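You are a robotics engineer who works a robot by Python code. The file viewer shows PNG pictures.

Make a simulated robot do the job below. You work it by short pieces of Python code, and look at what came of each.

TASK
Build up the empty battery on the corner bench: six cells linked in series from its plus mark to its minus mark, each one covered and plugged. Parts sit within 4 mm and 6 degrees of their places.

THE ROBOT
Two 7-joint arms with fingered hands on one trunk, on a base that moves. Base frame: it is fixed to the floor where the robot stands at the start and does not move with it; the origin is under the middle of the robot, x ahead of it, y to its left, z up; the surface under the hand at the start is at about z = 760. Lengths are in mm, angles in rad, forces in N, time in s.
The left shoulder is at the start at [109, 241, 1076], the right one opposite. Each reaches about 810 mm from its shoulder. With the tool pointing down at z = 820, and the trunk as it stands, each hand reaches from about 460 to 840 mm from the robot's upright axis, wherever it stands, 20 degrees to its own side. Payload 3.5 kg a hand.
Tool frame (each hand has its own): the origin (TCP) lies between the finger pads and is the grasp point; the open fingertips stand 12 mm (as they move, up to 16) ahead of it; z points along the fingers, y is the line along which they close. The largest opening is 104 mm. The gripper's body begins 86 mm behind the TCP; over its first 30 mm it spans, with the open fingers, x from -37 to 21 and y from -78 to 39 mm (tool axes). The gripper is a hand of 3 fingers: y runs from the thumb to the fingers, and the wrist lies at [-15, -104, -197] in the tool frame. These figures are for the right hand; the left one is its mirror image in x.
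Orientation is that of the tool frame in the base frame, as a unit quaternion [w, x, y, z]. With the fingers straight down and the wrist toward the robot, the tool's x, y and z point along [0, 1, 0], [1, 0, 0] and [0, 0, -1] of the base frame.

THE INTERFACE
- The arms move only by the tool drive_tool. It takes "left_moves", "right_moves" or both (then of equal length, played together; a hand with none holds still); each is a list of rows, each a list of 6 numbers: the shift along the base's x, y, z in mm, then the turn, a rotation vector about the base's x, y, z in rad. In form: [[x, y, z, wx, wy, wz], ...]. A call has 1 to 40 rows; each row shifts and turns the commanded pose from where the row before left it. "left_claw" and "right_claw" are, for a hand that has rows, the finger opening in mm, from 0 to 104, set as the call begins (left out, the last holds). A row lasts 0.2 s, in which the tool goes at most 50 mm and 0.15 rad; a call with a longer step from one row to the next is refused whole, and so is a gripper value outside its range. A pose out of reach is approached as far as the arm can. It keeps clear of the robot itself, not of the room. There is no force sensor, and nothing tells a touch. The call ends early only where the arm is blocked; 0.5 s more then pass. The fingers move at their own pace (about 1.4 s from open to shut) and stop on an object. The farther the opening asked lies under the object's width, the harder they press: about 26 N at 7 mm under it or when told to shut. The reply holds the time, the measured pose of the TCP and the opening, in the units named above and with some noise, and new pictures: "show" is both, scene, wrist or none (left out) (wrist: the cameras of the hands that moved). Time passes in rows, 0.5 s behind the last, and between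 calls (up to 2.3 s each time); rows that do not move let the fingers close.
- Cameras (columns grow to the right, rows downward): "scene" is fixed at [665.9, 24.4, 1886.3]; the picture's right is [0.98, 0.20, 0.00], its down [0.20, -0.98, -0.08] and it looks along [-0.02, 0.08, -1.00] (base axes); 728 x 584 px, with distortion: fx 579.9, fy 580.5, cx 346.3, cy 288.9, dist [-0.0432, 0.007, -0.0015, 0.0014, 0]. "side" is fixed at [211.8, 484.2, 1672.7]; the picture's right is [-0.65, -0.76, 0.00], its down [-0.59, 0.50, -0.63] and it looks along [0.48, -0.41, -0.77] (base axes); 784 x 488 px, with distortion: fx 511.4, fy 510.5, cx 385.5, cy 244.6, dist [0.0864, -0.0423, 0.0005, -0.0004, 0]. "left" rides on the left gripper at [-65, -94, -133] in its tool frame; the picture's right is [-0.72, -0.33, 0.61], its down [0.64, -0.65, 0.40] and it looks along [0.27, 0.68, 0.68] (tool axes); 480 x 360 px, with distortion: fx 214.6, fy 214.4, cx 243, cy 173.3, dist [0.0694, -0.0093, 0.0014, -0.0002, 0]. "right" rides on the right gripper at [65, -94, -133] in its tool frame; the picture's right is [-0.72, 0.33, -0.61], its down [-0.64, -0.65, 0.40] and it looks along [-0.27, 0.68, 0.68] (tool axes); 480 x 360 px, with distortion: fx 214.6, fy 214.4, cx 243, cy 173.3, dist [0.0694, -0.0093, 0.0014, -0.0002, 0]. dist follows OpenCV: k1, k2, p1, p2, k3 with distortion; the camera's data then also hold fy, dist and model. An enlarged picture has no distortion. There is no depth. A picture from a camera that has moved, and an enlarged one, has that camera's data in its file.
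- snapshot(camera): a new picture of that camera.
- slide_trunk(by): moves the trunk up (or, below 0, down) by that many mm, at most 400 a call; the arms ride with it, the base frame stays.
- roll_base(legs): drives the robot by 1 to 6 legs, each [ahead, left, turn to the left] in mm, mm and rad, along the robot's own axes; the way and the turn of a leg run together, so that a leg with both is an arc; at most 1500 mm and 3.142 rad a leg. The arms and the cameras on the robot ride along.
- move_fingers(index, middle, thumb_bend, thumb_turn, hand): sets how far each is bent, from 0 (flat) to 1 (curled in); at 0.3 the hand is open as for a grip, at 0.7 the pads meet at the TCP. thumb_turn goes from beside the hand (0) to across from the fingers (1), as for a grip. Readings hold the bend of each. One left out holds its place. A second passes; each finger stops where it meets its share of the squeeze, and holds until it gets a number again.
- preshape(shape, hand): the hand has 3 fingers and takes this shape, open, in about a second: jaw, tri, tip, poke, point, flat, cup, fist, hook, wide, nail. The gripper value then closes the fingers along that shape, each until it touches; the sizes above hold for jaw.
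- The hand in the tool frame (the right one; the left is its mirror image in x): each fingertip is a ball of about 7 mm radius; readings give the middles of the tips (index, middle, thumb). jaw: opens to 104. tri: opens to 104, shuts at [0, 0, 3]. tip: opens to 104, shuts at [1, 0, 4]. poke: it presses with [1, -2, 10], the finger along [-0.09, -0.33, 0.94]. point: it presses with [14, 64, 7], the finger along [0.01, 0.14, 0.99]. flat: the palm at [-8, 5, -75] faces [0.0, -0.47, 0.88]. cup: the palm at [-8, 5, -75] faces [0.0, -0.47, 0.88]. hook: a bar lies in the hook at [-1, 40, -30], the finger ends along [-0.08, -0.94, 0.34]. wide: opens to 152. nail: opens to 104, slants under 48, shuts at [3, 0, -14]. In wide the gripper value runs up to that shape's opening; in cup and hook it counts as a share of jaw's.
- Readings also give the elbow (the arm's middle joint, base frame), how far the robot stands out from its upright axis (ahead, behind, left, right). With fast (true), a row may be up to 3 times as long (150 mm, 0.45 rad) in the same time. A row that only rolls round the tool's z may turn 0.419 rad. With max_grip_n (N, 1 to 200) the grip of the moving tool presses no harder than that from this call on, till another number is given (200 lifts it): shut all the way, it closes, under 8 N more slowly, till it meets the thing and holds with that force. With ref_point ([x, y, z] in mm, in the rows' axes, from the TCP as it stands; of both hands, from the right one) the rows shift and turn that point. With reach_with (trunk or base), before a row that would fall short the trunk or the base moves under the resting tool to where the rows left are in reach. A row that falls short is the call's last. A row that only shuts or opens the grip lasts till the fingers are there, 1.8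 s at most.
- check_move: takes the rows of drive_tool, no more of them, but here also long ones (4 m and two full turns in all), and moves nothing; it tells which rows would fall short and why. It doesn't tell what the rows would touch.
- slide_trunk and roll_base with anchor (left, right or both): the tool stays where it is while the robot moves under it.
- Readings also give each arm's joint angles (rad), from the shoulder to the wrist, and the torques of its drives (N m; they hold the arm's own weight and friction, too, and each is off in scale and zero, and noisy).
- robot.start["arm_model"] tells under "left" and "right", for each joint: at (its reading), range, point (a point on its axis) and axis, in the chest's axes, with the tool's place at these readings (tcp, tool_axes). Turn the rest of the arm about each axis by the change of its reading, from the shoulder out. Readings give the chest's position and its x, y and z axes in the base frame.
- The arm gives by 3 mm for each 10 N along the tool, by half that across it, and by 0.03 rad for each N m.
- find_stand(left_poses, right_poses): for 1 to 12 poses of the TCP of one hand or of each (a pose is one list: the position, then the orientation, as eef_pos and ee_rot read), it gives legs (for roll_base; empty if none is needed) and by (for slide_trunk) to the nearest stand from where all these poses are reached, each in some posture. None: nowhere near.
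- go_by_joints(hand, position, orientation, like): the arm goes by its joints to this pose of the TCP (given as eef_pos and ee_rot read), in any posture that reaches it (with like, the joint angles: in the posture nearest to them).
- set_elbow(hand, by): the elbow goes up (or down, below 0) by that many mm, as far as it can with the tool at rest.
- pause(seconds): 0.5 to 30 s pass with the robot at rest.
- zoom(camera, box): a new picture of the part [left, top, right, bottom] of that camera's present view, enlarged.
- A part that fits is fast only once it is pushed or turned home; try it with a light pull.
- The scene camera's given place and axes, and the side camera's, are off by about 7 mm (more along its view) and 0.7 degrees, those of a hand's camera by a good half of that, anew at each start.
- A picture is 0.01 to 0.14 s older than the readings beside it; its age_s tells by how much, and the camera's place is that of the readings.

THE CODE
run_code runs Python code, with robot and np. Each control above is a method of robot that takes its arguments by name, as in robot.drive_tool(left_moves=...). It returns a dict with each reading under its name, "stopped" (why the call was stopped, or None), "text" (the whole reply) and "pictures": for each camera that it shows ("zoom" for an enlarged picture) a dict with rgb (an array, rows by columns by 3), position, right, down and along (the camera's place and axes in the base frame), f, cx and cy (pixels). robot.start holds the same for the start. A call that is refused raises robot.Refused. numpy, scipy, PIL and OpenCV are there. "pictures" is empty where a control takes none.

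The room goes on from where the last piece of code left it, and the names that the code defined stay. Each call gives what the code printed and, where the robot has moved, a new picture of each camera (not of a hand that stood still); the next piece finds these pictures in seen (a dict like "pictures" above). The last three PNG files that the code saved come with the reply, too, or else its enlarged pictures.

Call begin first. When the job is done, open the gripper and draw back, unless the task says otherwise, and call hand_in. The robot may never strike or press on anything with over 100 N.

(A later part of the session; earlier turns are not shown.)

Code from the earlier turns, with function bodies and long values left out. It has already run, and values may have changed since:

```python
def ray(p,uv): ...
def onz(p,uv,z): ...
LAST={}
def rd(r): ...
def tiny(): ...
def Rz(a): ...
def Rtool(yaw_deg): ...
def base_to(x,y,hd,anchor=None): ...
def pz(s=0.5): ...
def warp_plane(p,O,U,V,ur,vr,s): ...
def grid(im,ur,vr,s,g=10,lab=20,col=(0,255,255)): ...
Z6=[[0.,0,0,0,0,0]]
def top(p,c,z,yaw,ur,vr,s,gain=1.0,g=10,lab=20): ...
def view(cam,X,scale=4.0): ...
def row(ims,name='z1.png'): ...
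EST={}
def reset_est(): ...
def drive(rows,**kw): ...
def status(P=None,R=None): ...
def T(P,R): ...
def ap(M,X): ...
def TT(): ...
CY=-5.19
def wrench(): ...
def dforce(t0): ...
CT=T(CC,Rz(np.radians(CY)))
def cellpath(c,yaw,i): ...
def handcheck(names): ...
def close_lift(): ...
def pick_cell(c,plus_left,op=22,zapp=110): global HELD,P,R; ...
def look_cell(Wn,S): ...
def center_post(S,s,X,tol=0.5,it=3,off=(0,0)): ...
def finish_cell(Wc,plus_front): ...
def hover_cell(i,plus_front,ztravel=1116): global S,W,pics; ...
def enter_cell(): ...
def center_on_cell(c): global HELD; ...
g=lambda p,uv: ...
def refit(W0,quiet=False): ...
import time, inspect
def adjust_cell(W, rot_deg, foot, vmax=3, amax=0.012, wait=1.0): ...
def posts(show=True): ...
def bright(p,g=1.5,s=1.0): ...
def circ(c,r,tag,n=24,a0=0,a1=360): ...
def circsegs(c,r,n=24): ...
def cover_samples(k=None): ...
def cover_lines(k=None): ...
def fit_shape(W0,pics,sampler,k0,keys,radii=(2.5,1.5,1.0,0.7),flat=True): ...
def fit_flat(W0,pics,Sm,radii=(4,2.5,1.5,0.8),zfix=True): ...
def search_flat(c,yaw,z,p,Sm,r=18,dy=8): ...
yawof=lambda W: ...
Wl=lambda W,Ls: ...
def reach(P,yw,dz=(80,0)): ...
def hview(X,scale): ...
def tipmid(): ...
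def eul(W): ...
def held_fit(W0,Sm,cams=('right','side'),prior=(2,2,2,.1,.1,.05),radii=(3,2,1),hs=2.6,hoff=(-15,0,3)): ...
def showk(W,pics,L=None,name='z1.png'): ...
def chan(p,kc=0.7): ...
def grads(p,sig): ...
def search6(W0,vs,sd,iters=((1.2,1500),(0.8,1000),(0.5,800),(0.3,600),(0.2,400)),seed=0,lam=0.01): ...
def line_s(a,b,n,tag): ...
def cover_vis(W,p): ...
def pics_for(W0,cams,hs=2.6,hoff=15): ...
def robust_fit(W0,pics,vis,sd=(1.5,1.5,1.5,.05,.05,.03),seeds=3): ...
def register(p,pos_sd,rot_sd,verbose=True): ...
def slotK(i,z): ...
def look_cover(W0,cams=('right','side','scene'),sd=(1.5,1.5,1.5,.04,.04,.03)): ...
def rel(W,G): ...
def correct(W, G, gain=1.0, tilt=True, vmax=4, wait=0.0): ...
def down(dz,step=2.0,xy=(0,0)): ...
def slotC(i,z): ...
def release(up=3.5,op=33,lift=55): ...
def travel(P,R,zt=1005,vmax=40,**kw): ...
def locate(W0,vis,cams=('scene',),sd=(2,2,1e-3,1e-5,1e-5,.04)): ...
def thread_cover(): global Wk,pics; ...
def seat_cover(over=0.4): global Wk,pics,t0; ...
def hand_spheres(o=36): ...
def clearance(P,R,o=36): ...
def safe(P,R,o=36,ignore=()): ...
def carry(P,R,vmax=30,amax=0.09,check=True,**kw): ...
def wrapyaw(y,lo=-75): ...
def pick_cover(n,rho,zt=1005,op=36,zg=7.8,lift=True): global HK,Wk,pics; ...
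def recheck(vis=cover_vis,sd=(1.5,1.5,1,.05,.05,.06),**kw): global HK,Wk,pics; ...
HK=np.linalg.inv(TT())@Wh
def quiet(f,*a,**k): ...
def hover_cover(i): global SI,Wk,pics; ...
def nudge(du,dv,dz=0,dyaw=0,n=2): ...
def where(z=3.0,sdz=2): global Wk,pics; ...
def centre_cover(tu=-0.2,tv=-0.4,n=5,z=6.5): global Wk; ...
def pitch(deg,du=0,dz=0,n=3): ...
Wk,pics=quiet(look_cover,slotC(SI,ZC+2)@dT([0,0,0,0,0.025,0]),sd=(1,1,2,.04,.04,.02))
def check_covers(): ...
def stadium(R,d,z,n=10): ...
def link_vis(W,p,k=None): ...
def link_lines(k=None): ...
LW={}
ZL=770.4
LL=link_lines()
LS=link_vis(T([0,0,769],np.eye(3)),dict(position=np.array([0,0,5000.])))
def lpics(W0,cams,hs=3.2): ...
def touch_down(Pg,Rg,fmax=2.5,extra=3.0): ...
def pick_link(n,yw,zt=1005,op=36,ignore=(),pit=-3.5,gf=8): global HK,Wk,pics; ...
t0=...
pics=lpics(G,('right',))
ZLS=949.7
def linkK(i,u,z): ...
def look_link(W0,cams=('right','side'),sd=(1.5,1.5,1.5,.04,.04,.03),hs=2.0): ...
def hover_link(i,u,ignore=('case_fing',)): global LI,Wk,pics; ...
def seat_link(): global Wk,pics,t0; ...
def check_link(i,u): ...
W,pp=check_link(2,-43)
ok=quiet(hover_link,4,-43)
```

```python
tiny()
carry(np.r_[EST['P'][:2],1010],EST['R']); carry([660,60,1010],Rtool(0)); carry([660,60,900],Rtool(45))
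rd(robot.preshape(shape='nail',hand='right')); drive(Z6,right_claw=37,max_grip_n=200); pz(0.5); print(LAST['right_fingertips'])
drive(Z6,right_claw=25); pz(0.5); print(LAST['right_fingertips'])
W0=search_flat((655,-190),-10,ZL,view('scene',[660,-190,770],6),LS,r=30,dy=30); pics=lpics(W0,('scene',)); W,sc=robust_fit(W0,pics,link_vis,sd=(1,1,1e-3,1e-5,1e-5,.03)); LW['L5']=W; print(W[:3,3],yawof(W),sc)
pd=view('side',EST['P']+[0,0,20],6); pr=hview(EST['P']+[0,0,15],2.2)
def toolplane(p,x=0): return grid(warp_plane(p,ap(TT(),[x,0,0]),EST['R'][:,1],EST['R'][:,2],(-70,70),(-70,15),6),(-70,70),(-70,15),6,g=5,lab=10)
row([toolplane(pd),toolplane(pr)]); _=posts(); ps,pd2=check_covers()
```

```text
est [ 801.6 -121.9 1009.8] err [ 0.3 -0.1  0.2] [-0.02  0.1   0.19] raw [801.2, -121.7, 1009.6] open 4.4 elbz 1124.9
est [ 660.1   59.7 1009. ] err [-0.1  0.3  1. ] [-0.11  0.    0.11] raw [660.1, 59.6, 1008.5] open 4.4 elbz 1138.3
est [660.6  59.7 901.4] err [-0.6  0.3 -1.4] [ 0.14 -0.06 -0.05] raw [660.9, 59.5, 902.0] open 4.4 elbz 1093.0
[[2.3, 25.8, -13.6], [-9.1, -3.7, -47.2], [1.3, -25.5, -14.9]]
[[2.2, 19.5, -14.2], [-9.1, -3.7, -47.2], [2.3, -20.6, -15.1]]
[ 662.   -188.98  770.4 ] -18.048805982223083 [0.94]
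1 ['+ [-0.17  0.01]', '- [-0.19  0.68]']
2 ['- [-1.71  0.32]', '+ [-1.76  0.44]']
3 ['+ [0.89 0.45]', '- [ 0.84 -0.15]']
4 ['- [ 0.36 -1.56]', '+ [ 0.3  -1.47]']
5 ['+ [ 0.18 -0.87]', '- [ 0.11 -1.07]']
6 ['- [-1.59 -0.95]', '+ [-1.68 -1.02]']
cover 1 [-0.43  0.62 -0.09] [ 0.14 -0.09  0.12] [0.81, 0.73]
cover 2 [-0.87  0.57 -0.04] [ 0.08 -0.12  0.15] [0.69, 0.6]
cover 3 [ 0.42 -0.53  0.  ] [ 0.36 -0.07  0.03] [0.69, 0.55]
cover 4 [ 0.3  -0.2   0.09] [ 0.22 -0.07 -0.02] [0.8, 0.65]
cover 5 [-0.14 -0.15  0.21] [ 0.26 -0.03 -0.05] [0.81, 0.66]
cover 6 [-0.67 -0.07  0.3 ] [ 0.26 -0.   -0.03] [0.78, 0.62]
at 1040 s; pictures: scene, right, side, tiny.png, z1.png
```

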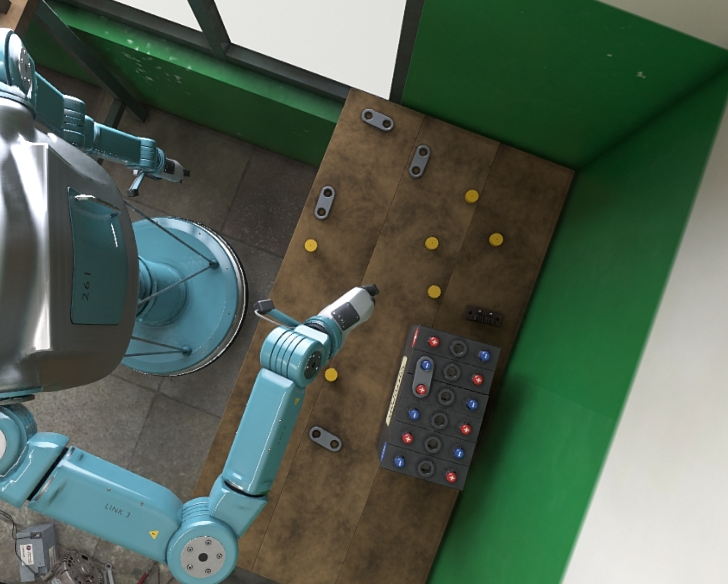

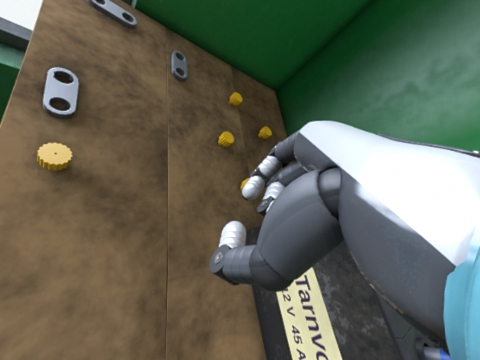

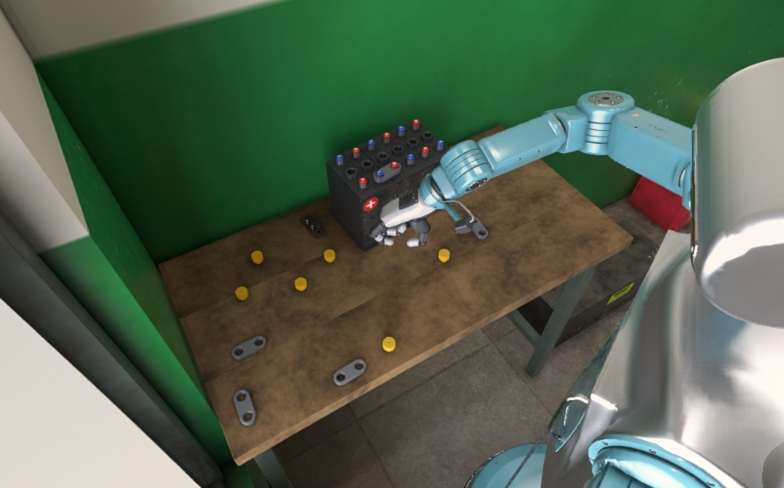

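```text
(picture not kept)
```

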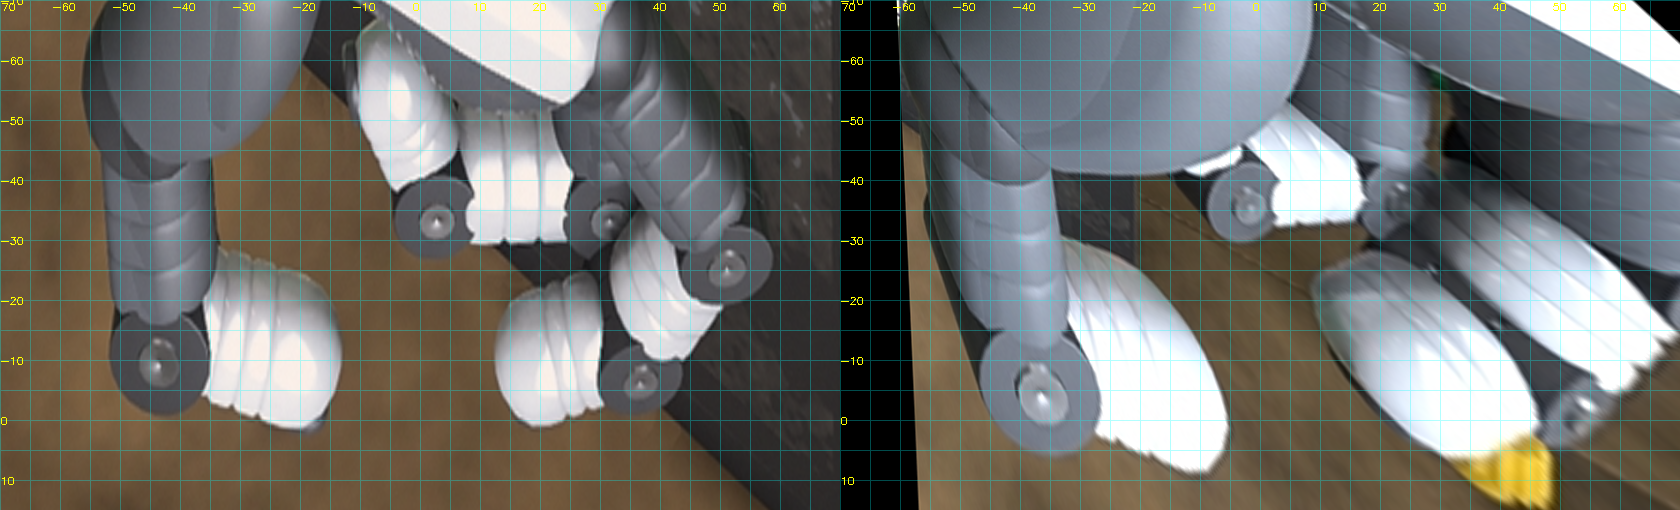

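```python
tiny()
def nailgap(): f=np.array(LAST['right_fingertips']); return f[0,1]-f[2,1]
def nail_link(n,yw,zt=1005,op=37,ignore=(),gf=6):
    global HK,Wk,pics
    LW[n]=T(LW[n][:3,3],Rz(np.radians(yw-90))); Rg=Rtool(yw); Pg=np.r_[LW[n][:2,3],753.5]-Rg@np.array([2.0,-0.2,0]); safe(Pg,Rg,op+22,ignore)
    travel(Pg+[0,0,min(60,zt-Pg[2])],Rg,zt=zt,right_claw=op,max_grip_n=200); carry(Pg+[0,0,20],Rg,vmax=15,check=False)
    pics=lpics(LW[n],('right',)); Wh,sc=robust_fit(LW[n],pics,link_vis,sd=(2,2,1e-3,1e-5,1e-5,.04)); d=(Wh-LW[n])[:3,3]; print('hand cam',sc,d.round(2),round(yawof(Wh)-yawof(LW[n]),2))
    if sc[0]<0.4 or np.abs(d).max()>3.5: showk(Wh,pics,LL); raise RuntimeError('link not where expected')
    Pg=Pg+0.5*d; carry(Pg+[0,0,5],Rg,vmax=5,check=False); touch_down(Pg,Rg,fmax=3.0,extra=4.5); print(LAST['right_fingertips']); zc=LAST['right_eef_pos'][2]
    drive(Z6*2,right_claw=0,max_grip_n=gf); pz(0.5); print('gap',round(nailgap(),1),LAST['right_fingertips'],LAST['right_eef_pos'])
    if not 33<nailgap()<43: raise RuntimeError('grip')
    drive([[0,0,4,0,0,0]]*2+[[0,0,6,0,0,0]]*2); reset_est(); HK=np.linalg.inv(T(np.r_[Pg[:2],zc],Rg))@LW[n]
    if recheck(link_vis,sd=(1.5,1.5,1.5,.06,.06,.06),hs=3.2,hoff=0)<0.4: showk(Wk,pics,LL); raise RuntimeError('held fit')
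quiet(nail_link,'L5',72,zt=900)
for j in range(2):
    carry(EST['P']+[-15,15,0],Rz(-0.3)@EST['R']); carry(EST['P']-[-15,15,0],Rz(0.3)@EST['R']); pz(2)
    recheck(link_vis,sd=(1.5,1.5,1.5,.06,.06,.04),hs=3.2,hoff=0); print(nailgap())
pics+=lpics(Wk,('side',)); showk(Wk,pics,LL)
```

```text
hand cam [0.88] [-0.28 -0.77 -0.  ] 0.12
  z 755.7 [-1.4 -0.5  1.5]
  z 755.3 [-0.1  0.2 -0.3]
  z 752.4 [-0.4 -0.2 -0. ]
  z 752.3 [ 0.5 -0.1 -2.7]
  z 754.4 [ 0.9  0.  -4.2]
[[2.6, 24.5, -14.0], [-9.1, -3.7, -47.2], [1.1, -26.3, -15.3]]
gap 38.6 [[2.3, 18.4, -13.9], [-8.8, -3.7, -54.1], [2.1, -20.2, -14.8]] [664.2, -190.2, 752.9]
held [0.57] [ 0.11 -1.23 -0.14] [  0.08  -0.4  -16.48] tips [[-0.0, 18.9, -2.4], [11.8, -1.5, 42.0], [-0.5, -19.2, -1.3]]
est [ 648.4 -174.8  771.5] err [ 0.4  0.3 -0.4] [-0.33 -0.15 -0.06] raw [648.3, -174.9, 771.6] open 22.1 elbz 1104.4
est [ 663.6 -190.   772.1] err [-0.2  0.2 -0.6] [0.19 0.17 0.21] raw [663.7, -190.1, 772.4] open 21.8 elbz 1095.7
held [0.6] [ 0.57 -0.6  -0.17] [  0.75  -0.2  -18.81] tips [[-0.2, 19.5, -2.7], [11.2, 0.2, 41.3], [-0.5, -19.1, -1.4]]
38.599999999999994
est [ 648.6 -173.7  772.9] err [ 0.  -1.3 -0.8] [-0.05 -0.01 -0.08] raw [648.6, -173.1, 773.2] open 21.8 elbz 1110.5
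est [ 663.4 -188.8  772.7] err [0.2 0.1 0.2] [-0.14  0.11  0.12] raw [663.3, -188.9, 772.6] open 22.4 elbz 1093.8
held [0.6] [-0.17 -0.16  0.04] [  1.87  -0.46 -17.59] tips [[0.1, 19.6, -3.0], [11.2, 0.8, 41.3], [-1.1, -18.9, -1.0]]
38.599999999999994
at 1063 s; pictures: scene, right, side, tiny.png, z1.png
```

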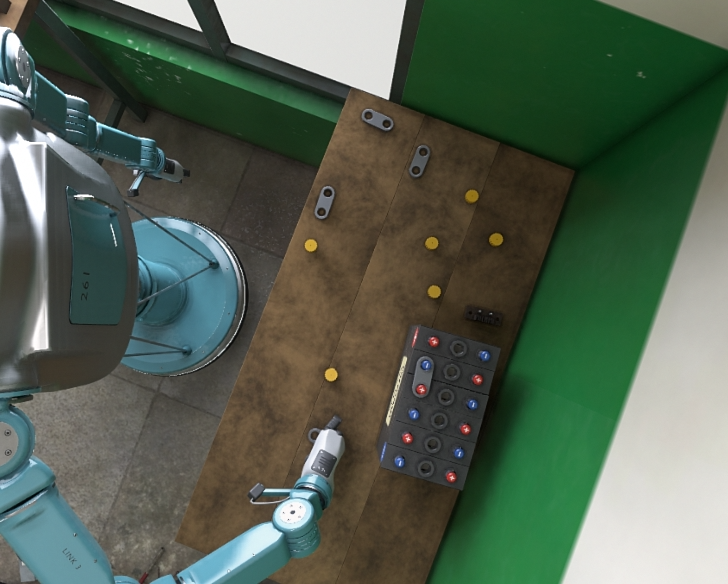

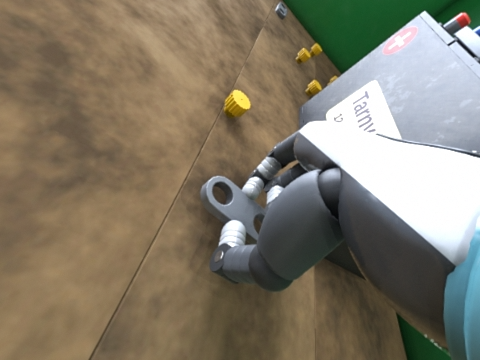

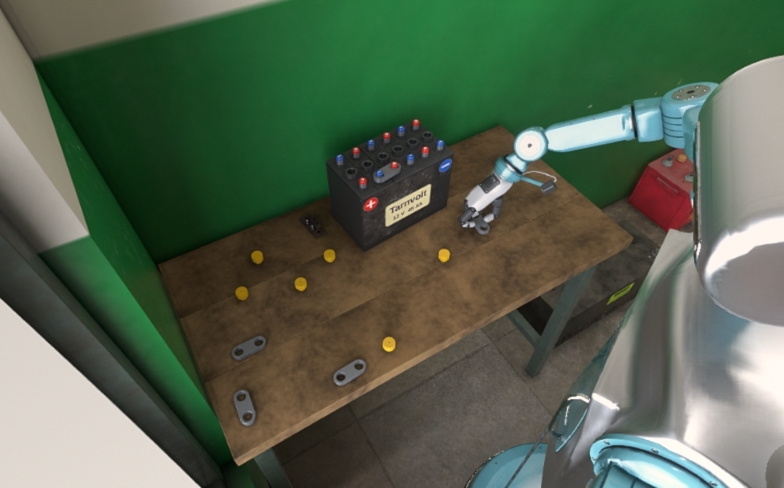

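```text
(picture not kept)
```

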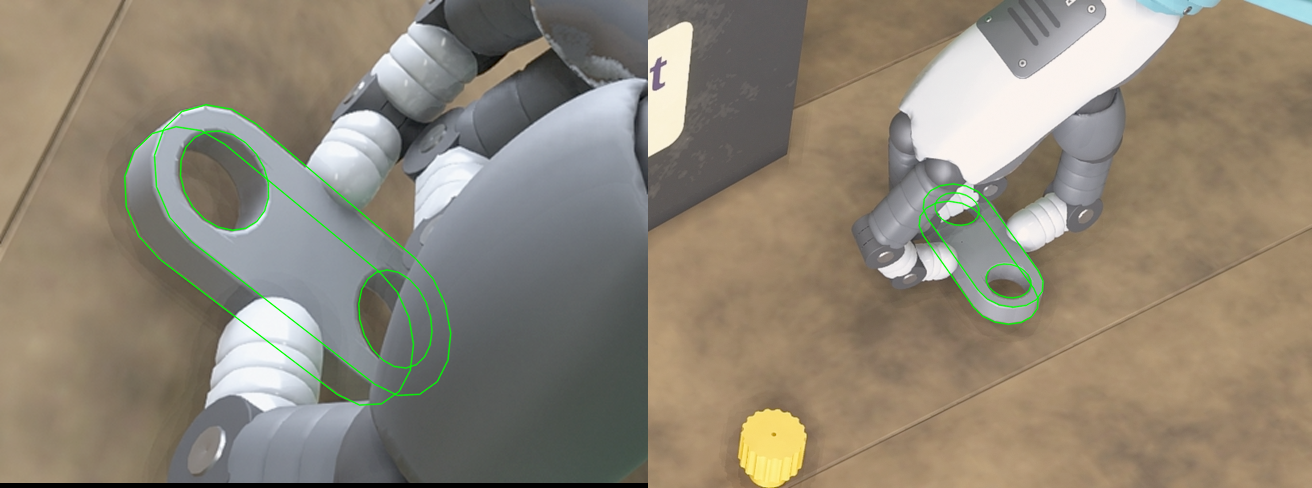

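```python
tiny()
def holding():
    f=np.array(LAST['right_fingertips']); g=f[0,1]-f[2,1]
    if g<31: raise RuntimeError('lost the part, gap %.1f'%g)
def look_link(W0,cams=('right','side'),sd=(1.5,1.5,1.5,.04,.04,.03),hs=2.0):
    pics=pics_for(W0,cams,hs=hs,hoff=0)
    pics=[register(p,*((1.5,0.005) if c=='right' else (0.7,1e-5))) for p,c in zip(pics,cams)]
    W,sc=robust_fit(W0,pics,link_vis,sd=sd); print(' sc',sc)
    if max(sc)<0.42: showk(W,pics,LL); raise RuntimeError('poor link fit')
    return W,pics
def hover_link(i,u,ignore=('case_fing',)):
    global Wk,pics,LI
    holding(); LI=(i,u); G=linkK(i,u,974)@np.linalg.inv(HK); safe(G[:3,3]-[0,0,24],G[:3,:3],32,ignore=ignore)
    zt=G[2,3]+14
    carry(np.r_[EST['P'][:2],zt],EST['R'],vmax=35); holding(); carry(np.r_[G[:2,3],zt],G[:3,:3],vmax=35,amax=0.11); holding()
    if recheck(link_vis,sd=(1.5,1.5,1.5,.05,.05,.05),hs=3.2,hoff=0)<0.42: raise RuntimeError('held fit')
    G=linkK(i,u,972)@np.linalg.inv(HK); carry(G[:3,3],G[:3,:3],vmax=8,check=False); holding()
    Wk,pics=look_link(TT()@HK); print(rel(Wk,linkK(i,u,ZLS)))
    for j in range(5):
        e,a=rel(Wk,linkK(i,u,ZLS))
        if j and np.hypot(e[0],abs(e[1])+20*abs(np.radians(a[2])))<0.95: return True
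        if np.abs(e[:2]).max()>5 or np.abs(a).max()>8: raise RuntimeError('far off')
        Wn=correct(Wk,linkK(i,u,969),gain=0.85 if j==0 else 0.6); holding(); Wk,pics=look_link(Wn); print(rel(Wk,linkK(i,u,ZLS)))
    return False
ok=quiet(hover_link,4,-43); showk(Wk,pics,LL); print(ok,LAST['right_fingertips'],LAST['right_elbow'])
if ok: print(quiet(seat_link))
```

```text
held [0.66] [-0.17 -0.23 -0.04] [ -1.5   -0.6  -95.65] tips [[0.3, 20.6, -3.1], [11.6, 0.1, 41.1], [-0.5, -18.0, -1.0]]
 sc [0.68, 0.77]
(array([ 0.36, -0.21, 23.33]), array([ 0.1 , -0.38, -0.38]))
 sc [0.67, 0.8]
(array([ 0.94,  0.13, 18.65]), array([0.59, 0.15, 0.19]))
 sc [0.65, 0.77]
(array([ 0.54,  0.07, 18.56]), array([ 0.01, -0.11,  0.13]))
True [[2.0, 18.6, -13.2], [-8.5, -2.0, -57.6], [2.8, -20.0, -15.3]] [515.6, -338.7, 1141.2]
 sc [0.63, 0.67]
[-0.25  0.49 12.16] [0.91 0.13 0.14] [ 1.7  1.2 -1.7]
 sc [0.55, 0.58]
[-0.43  0.73  3.6 ] [2.31 0.2  0.34] [ 1.   0.8 -1.2]
 sc [0.58, 0.61]
[ 0.05  0.37 -0.76] [3.06 1.27 0.65] [ 1.  -1.2 -3.9]
False
at 1075 s; pictures: scene, right, side, tiny.png, z1.png
```

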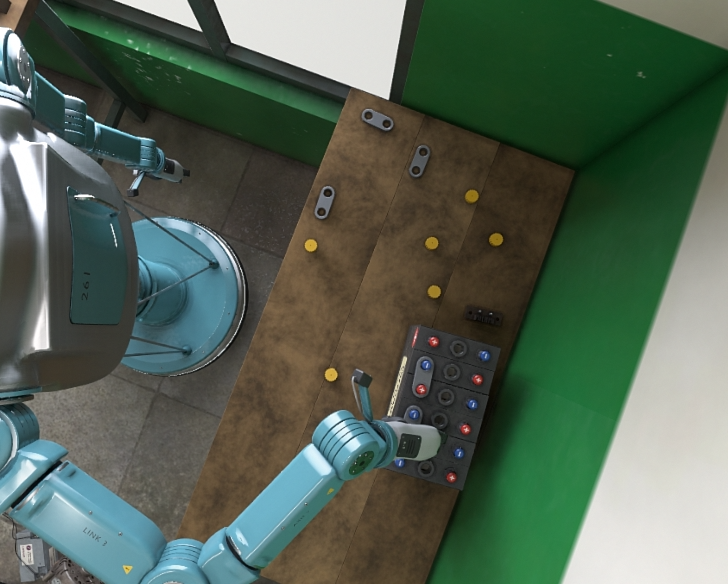

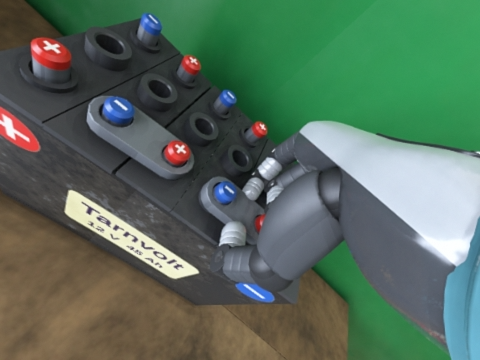

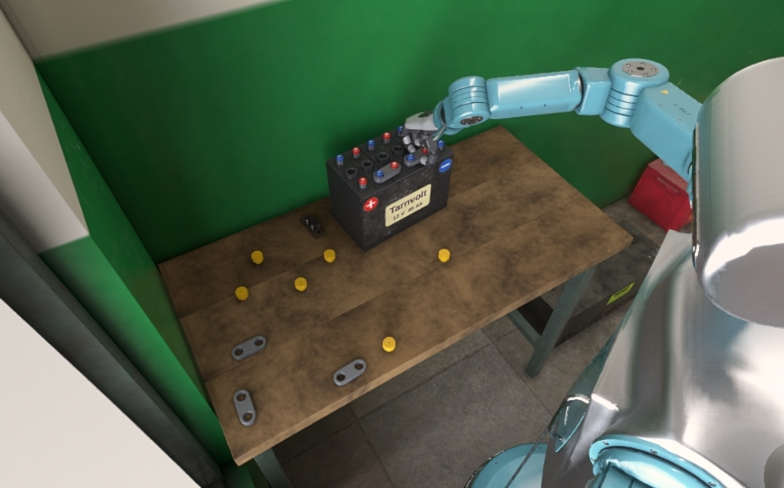

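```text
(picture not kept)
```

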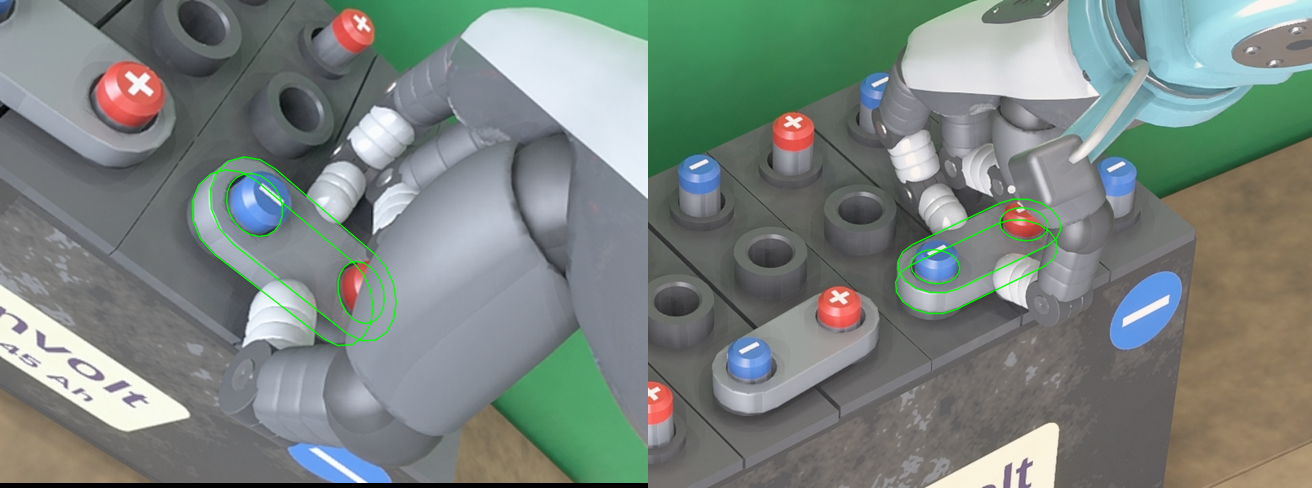

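```python
tiny()
release(up=2.5,op=32,lift=70)
print(reach(np.r_[LW['L3'][:2,3],753],-7,dz=(240,0)))
quiet(nail_link,'L3',-7.1)
W,pp=check_link(4,-43)
pw=view('scene',[915,-230,760],5); 
im=top(pw,(900,-230),760.4,0,(-40,80),(-70,70),6,gain=1.8,g=10,lab=20)
pk=view('scene',ap(TT(),[0,30,-30]),6)
row([im,top(pk,EST['P'][:2],EST['P'][2]+37,-7.1,(-20,80),(-50,50),6,gain=1.2,g=5,lab=10)])
```

```text
ok
hand cam [0.85] [-1.14  0.18  0.  ] 0.1
  z 754.7 [-0.2 -0.7 -0.1]
  z 754.3 [-0.1  0.2 -0.3]
  z 754.3 [-0.6 -0.5  1. ]
  z 753.8 [-0.2  0.5 -1.4]
  z 753.2 [-0.8 -0.9 -0.8]
  z 753.1 [-1.3 -0.  -4.8]
[[1.3, 24.7, -13.5], [-8.4, -4.0, -46.5], [1.9, -26.4, -15.0]]
gap 36.9 [[2.0, 17.7, -13.9], [-9.6, -3.8, -52.0], [1.9, -19.2, -15.0]] [571.7, 259.6, 752.0]
held [0.53] [ 0.26 -2.41  0.94] [  0.66   0.29 -96.06] tips [[-0.2, 20.0, -3.2], [10.8, -1.0, 41.2], [0.1, -17.2, -1.3]]
 sc [0.76, 0.88]
link 4 -43 [ 0.01  0.17 -0.2 ] [ 1.58 -0.39 -0.8 ] vs case [ 1.22  0.44 -0.2 ] [ 1.58 -0.39 -1.06]
at 1093 s; pictures: scene, right, side, tiny.png, z1.png
```

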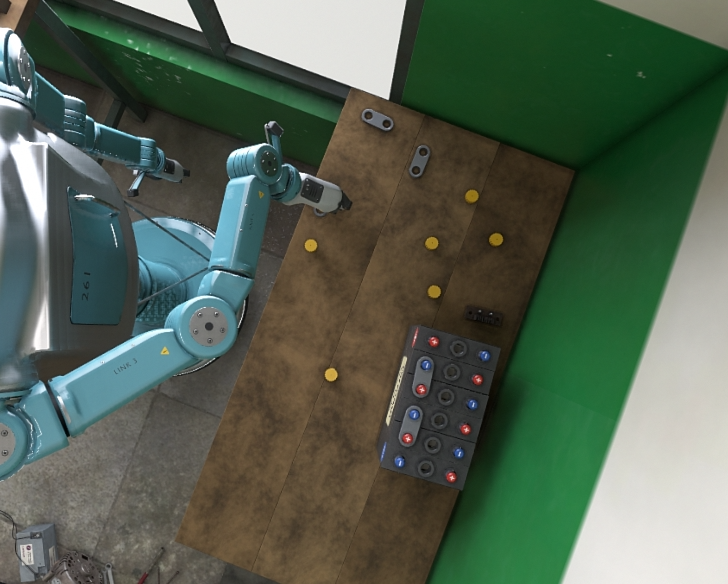

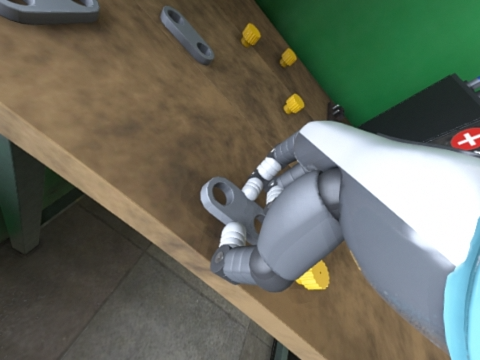

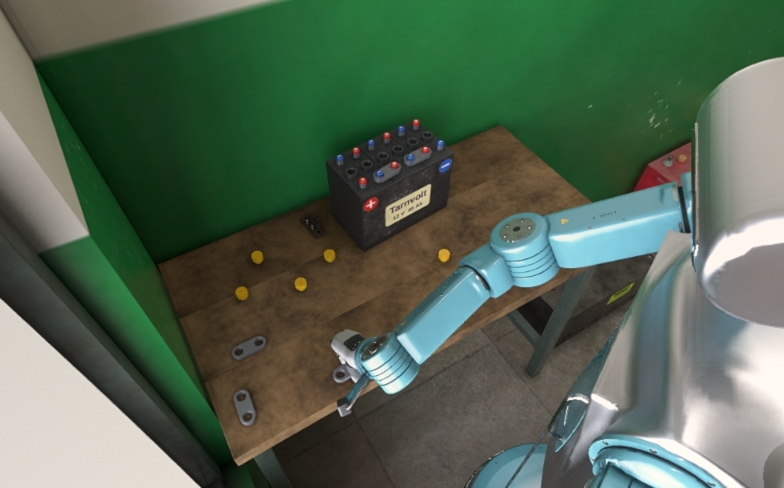

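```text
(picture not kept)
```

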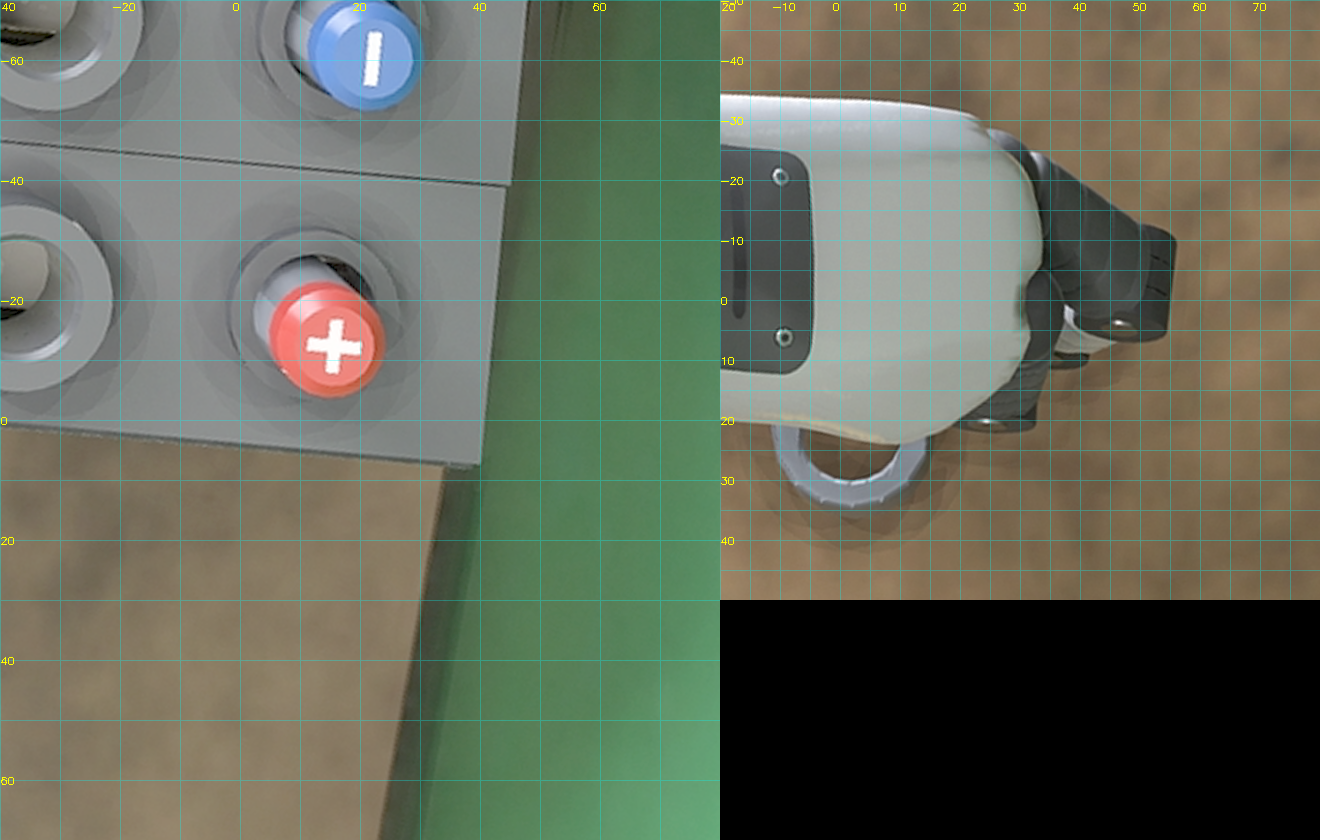

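```python
tiny()
_s=inspect.getsource(clearance).replace('[-842,162.])/np.hypot(842,162)','[-842,149.])/np.hypot(842,149)').replace('[1052,422]','[1051,422]'); exec(_s)
ok=quiet(hover_link,5,43); showk(Wk,pics,LL); print(ok,LAST['right_fingertips'],LAST['right_elbow'])
if ok: print(quiet(seat_link))
```

```text
held [0.67] [ 0.09 -0.33 -0.06] [ -0.22  -0.96 -96.75] tips [[-0.5, 20.6, -2.7], [11.4, -0.9, 42.4], [0.5, -17.7, -1.8]]
 sc [0.67, 0.72]
(array([ 0.81,  1.42, 22.29]), array([ 0.81, -0.58, -0.48]))
 sc [0.66, 0.73]
(array([ 0.16,  0.27, 19.78]), array([-0.25, -0.09, -0.02]))
True [[3.4, 18.2, -13.8], [-8.4, -3.1, -59.0], [1.2, -20.0, -14.6]] [534.7, -306.3, 1159.0]
 sc [0.62, 0.57]
[-0.13 -0.32 11.01] [1.07 0.93 0.72] [-0.  -0.2 -0.1]
 sc [0.59, 0.59]
[-1.28 -0.08  4.51] [1.26 0.24 0.22] [-3.1 -1.2  1.3]
 sc [0.55, 0.6]
[-0.09 -0.48 -0.49] [2.38 1.15 0.52] [-0.1 -0.3 -3.3]
False
at 1105 s; pictures: scene, right, side, tiny.png, z1.png
```

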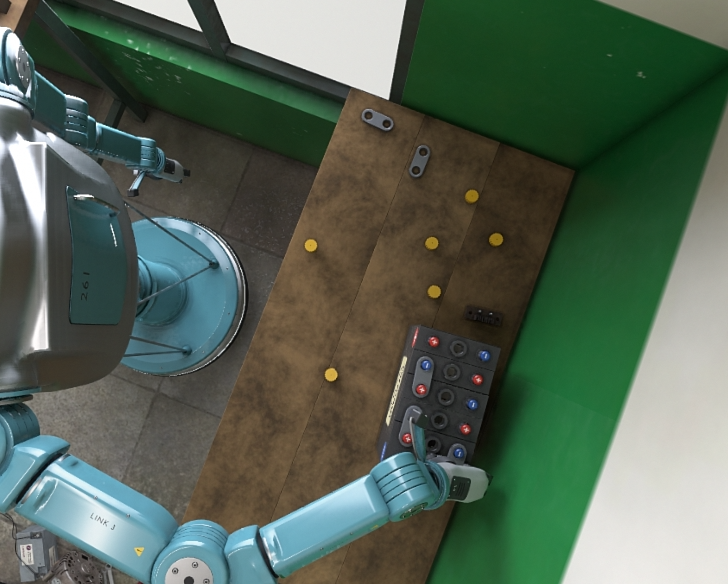

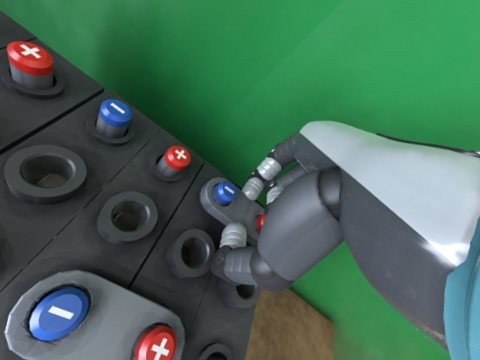

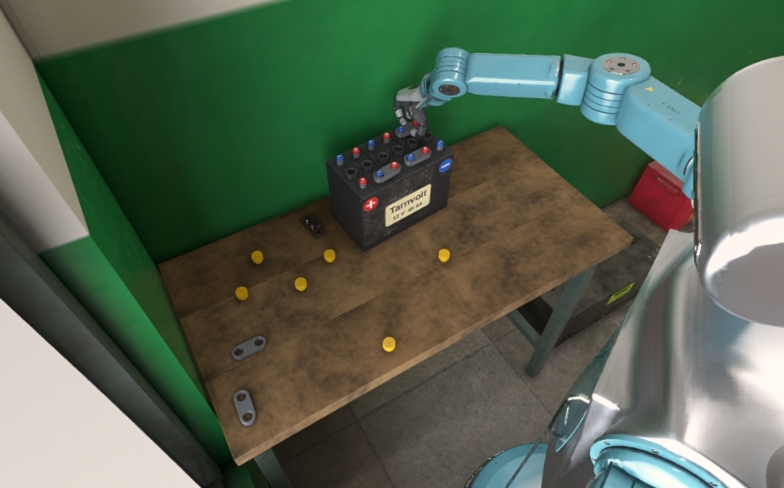

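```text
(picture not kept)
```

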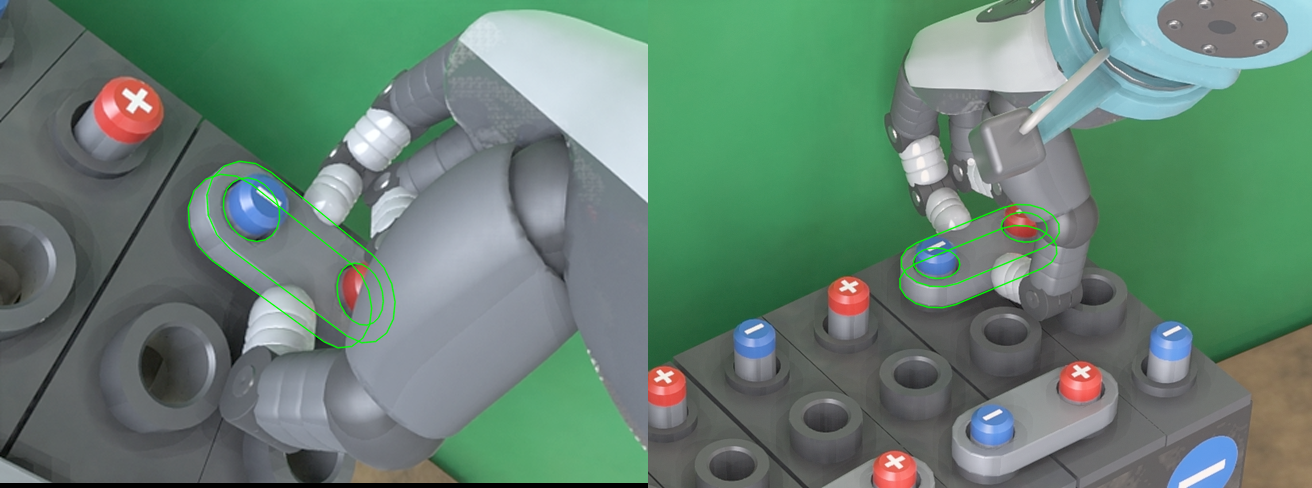

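```python
tiny()
release(up=2.5,op=32,lift=70)
carry([680,60,1010],Rtool(30),vmax=45,amax=0.12)
base_to(197,47,0.354); reset_est(); status()
W,pp=check_link(5,43)
carry([660,310,860],Rtool(76),vmax=45,amax=0.12)
pr=hview([670,490,800],1.6); ps_=view('scene',[660,500,800],3); pd_=view('side',[660,470,770],2.5)
row([bright(pr,1.5,1.4),bright(ps_,1.5)[:,60:-60],bright(pd_,1.5)[:,60:-60]])
```

```text
est [ 680.3   59.7 1009.9] err [-0.3  0.3  0.1] [-0.11 -0.03  0.07] raw [680.4, 59.6, 1009.9] open 32.0 elbz 1187.4
base [201.3, 45.5, 0.351] [614.0, 240.0, 342.0, 457.0]
est [ 751.7  140.8 1010.9] raw [751.7, 140.8, 1010.9] open 32.0 elbz 1185.9
 sc [0.32, 0.82]
link 5 43 [-0.03 -0.45 -0.26] [ 1.15 -0.28 -0.97] vs case [ 1.   -1.23 -0.26] [ 1.15 -0.28 -3.54]
est [660.2 310.4 859.1] err [-0.2 -0.4  0.9] [ 0.08 -0.01 -0.08] raw [660.3, 310.6, 858.8] open 32.0 elbz 1107.9
at 1116 s; pictures: scene, right, left, side, tiny.png, z1.png
```

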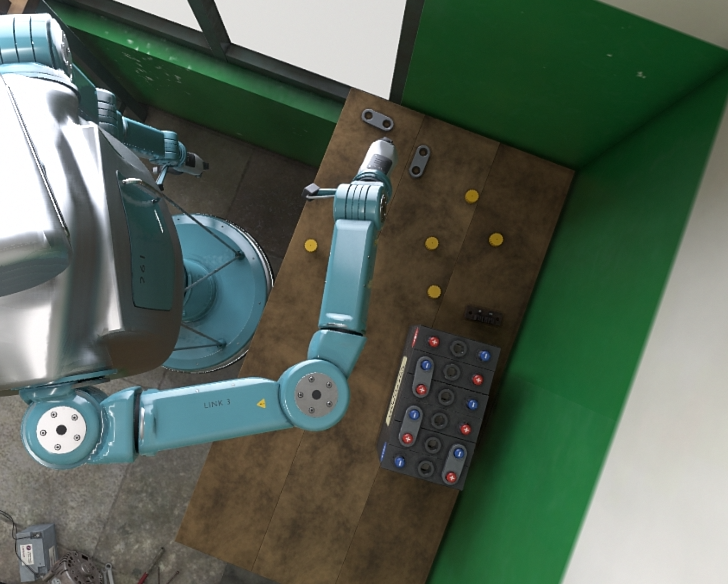

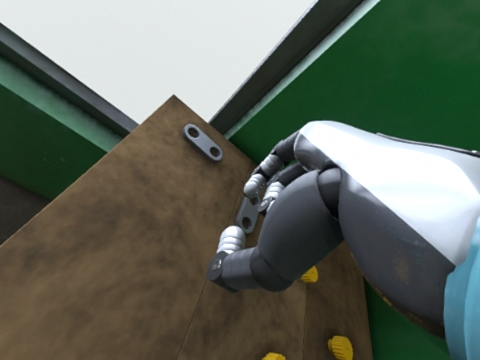

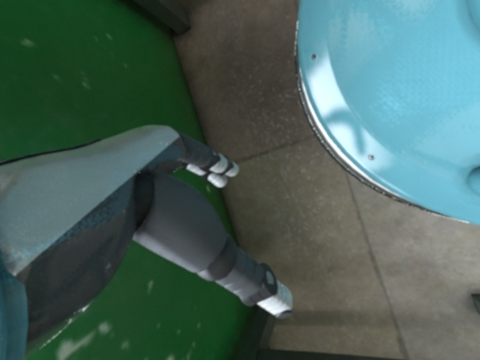

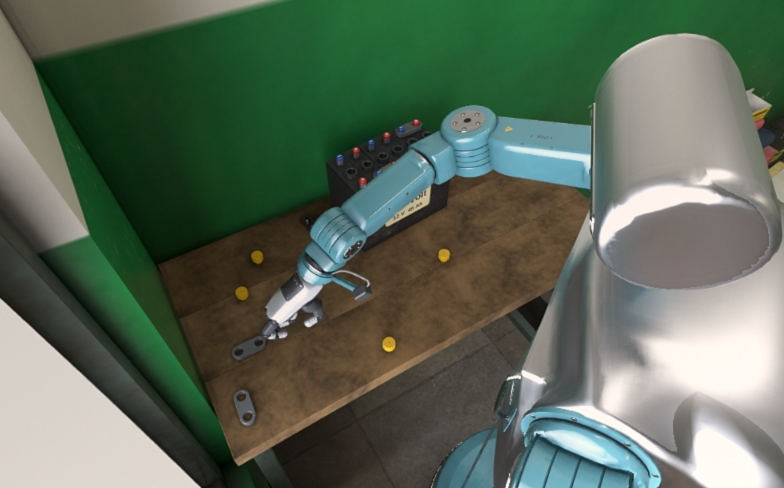

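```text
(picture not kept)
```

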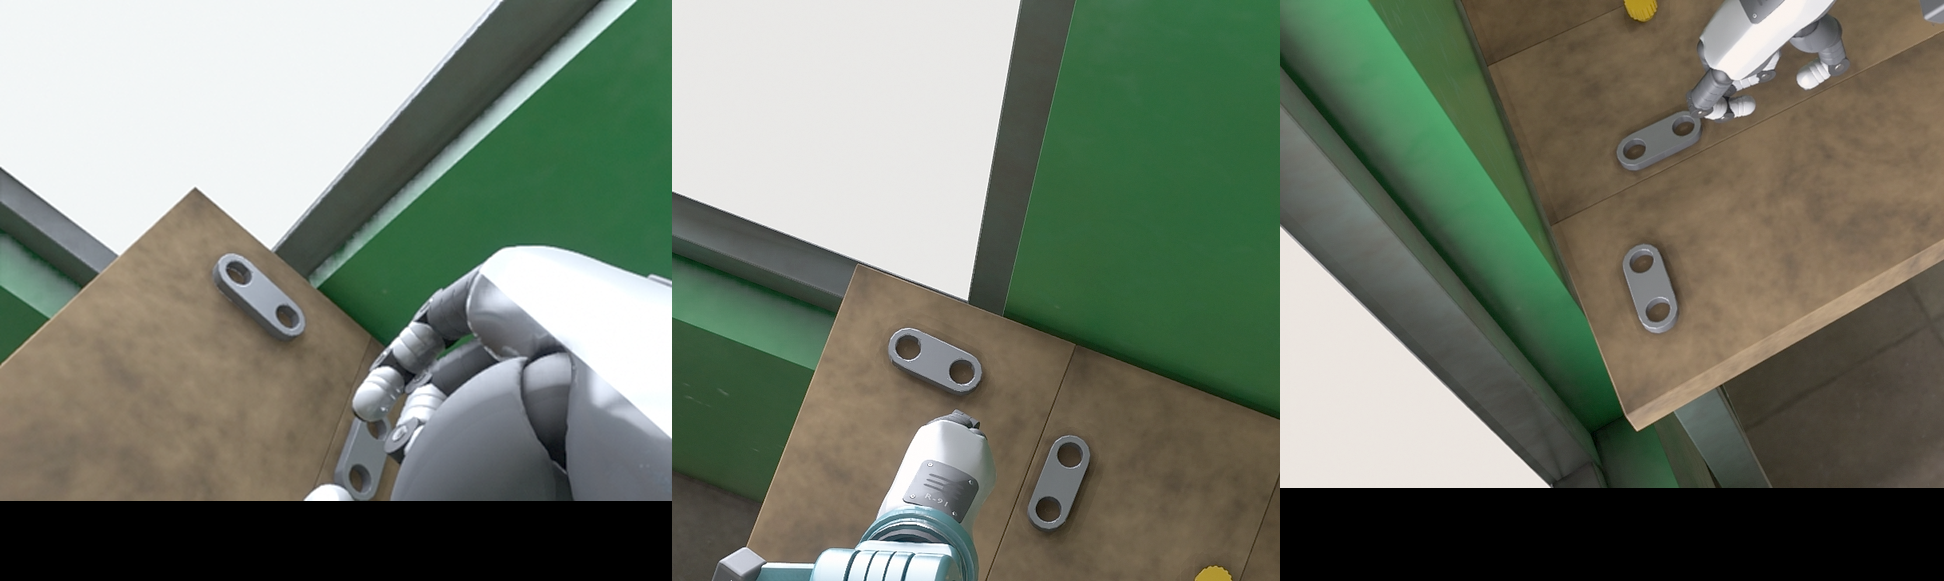

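```python
tiny()
fs=lambda x,y:np.array([x-672+60,y]); fr=lambda x,y:np.array([(x+.5)/1.4-.5,(y+.5)/1.4-.5]); fd=lambda x,y:np.array([x-1280+60,y])
def vline(obs):
    A=[];b=[]
    for p,uv in obs:
        d=ray(p,uv)[0]; n=np.array([-d[1],d[0]])/np.hypot(d[0],d[1]); A.append(n); b.append(n@p['position'][:2])
    return np.linalg.lstsq(np.array(A),np.array(b),rcond=None)[0].round(1)
print('wall corner',vline([(ps_,fs(1040,160)),(pr,fr(480,140)),(pd_,fd(1480,150))]),vline([(ps_,fs(1040,160)),(pr,fr(480,140))]))
print('frame inner edge',vline([(ps_,fs(996,150)),(pr,fr(400,122))]))
print('bench corner',onz(ps_,fs(858,265),760.4).round(1),onz(ps_,fs(1270,415),760.4).round(1))
for n,yw in (('L1',75.6),('L2',-10.8),('L2',169.2),('L2',79.2)):
    P=np.r_[LW[n][:2,3],753.]; R=Rtool(yw); F,B=hand_spheres(55); X=np.vstack([F,B]); Xw=X[:,:3]@R.T+P
    d=(503-0.172*(Xw[:,0]-579)-Xw[:,1])*0.9855-X[:,3]
    print(n,yw,reach(P,yw,dz=(100,0))[:60],[(Xw[j].round().tolist(),X[j,3],round(d[j])) for j in np.where(d<15)[0]])
```

```text
wall corner [683.7 488.4] [684.9 494. ]
frame inner edge [659.3 537.9]
bench corner [[580.8 504.2 760.4]] [[875.4 453.8 760.4]]
L1 75.6  row 2, 3, 4 (row 2: joint 2 at its end (1 is at the shoulde [([645.0, 481.0, 750.0], np.float64(8.0), 2), ([662.0, 477.0, 750.0], np.float64(8.0), 4), ([647.0, 493.0, 769.0], np.float64(9.0), -11), ([667.0, 488.0, 769.0], np.float64(9.0), -9), ([648.0, 502.0, 793.0], np.float64(10.0), -21), ([675.0, 495.0, 793.0], np.float64(10.0), -18), ([644.0, 485.0, 828.0], np.float64(11.0), -4), ([674.0, 477.0, 828.0], np.float64(11.0), -2), ([672.0, 463.0, 854.0], np.float64(16.0), 7), ([645.0, 470.0, 854.0], np.float64(16.0), 5)]
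L2 -10.8  row 5, 6, 7, 8 (row 5: joint 2 at its end (1 is at the shou [([653.0, 469.0, 900.0], np.float64(30.0), -9)]
L2 169.2  row 3, 4, 5, 6, 7, 8 (row 3: the arm is stretched; short by []
L2 79.2  row 2, 3, 4 (row 2: joint 2 at its end (1 is at the shoulde []
at 1116 s; pictures: scene, side, tiny.png
```

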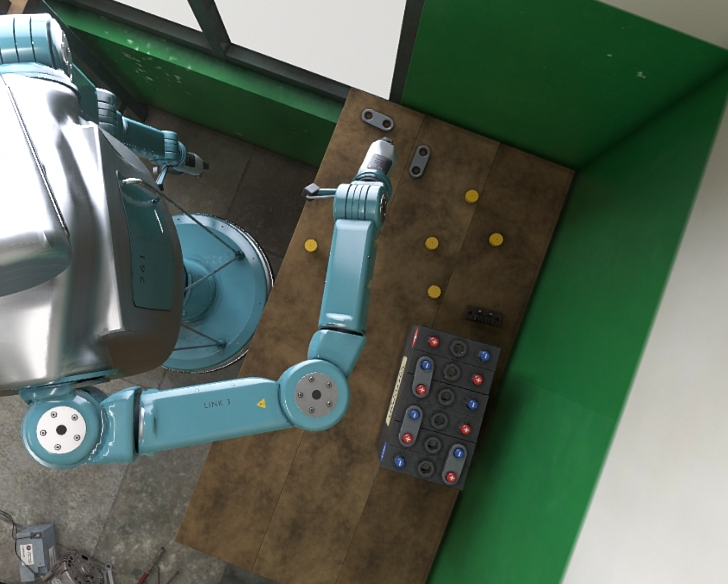

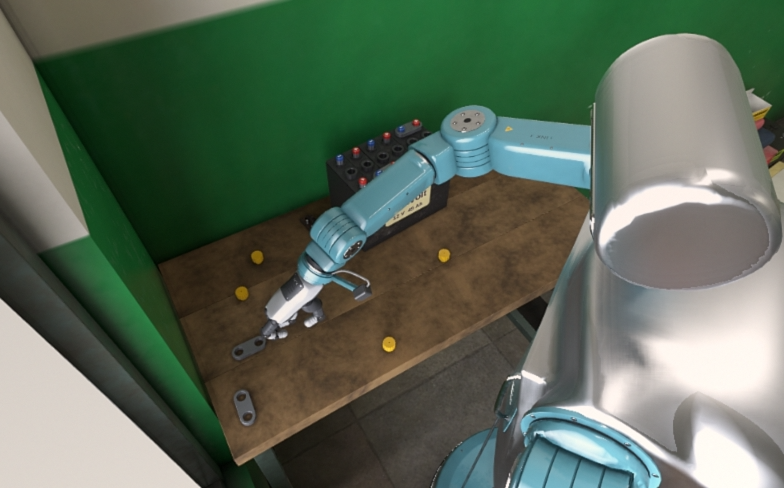

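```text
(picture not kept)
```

```python
tiny()
carry([700,100,1010],Rtool(30),vmax=45,amax=0.12)
base_to(262,88,0.62); reset_est(); status()
for n,yw in (('L1',75.6),('L2',-10.8)): print(n,reach(np.r_[LW[n][:2,3],753.],yw,dz=(100,0)))
for i in (1,3): print(i,reach(linkK(i,43,934)[:3,3],-5,dz=(70,0)))
```

```text
est [ 699.1   98.6 1010.1] err [ 0.9  1.4 -0.1] [-0.03  0.11  0.  ] raw [698.7, 98.0, 1010.1] open 32.0 elbz 1182.1
base [258.6, 84.3, 0.618] [550.0, 240.0, 342.0, 488.0]
est [ 728.2  271.6 1010.8] raw [728.2, 271.6, 1010.8] open 32.0 elbz 1181.4
L1 ok
L2 ok
1 ok
3 ok
at 1120 s; pictures: scene, right, left, side, tiny.png
```

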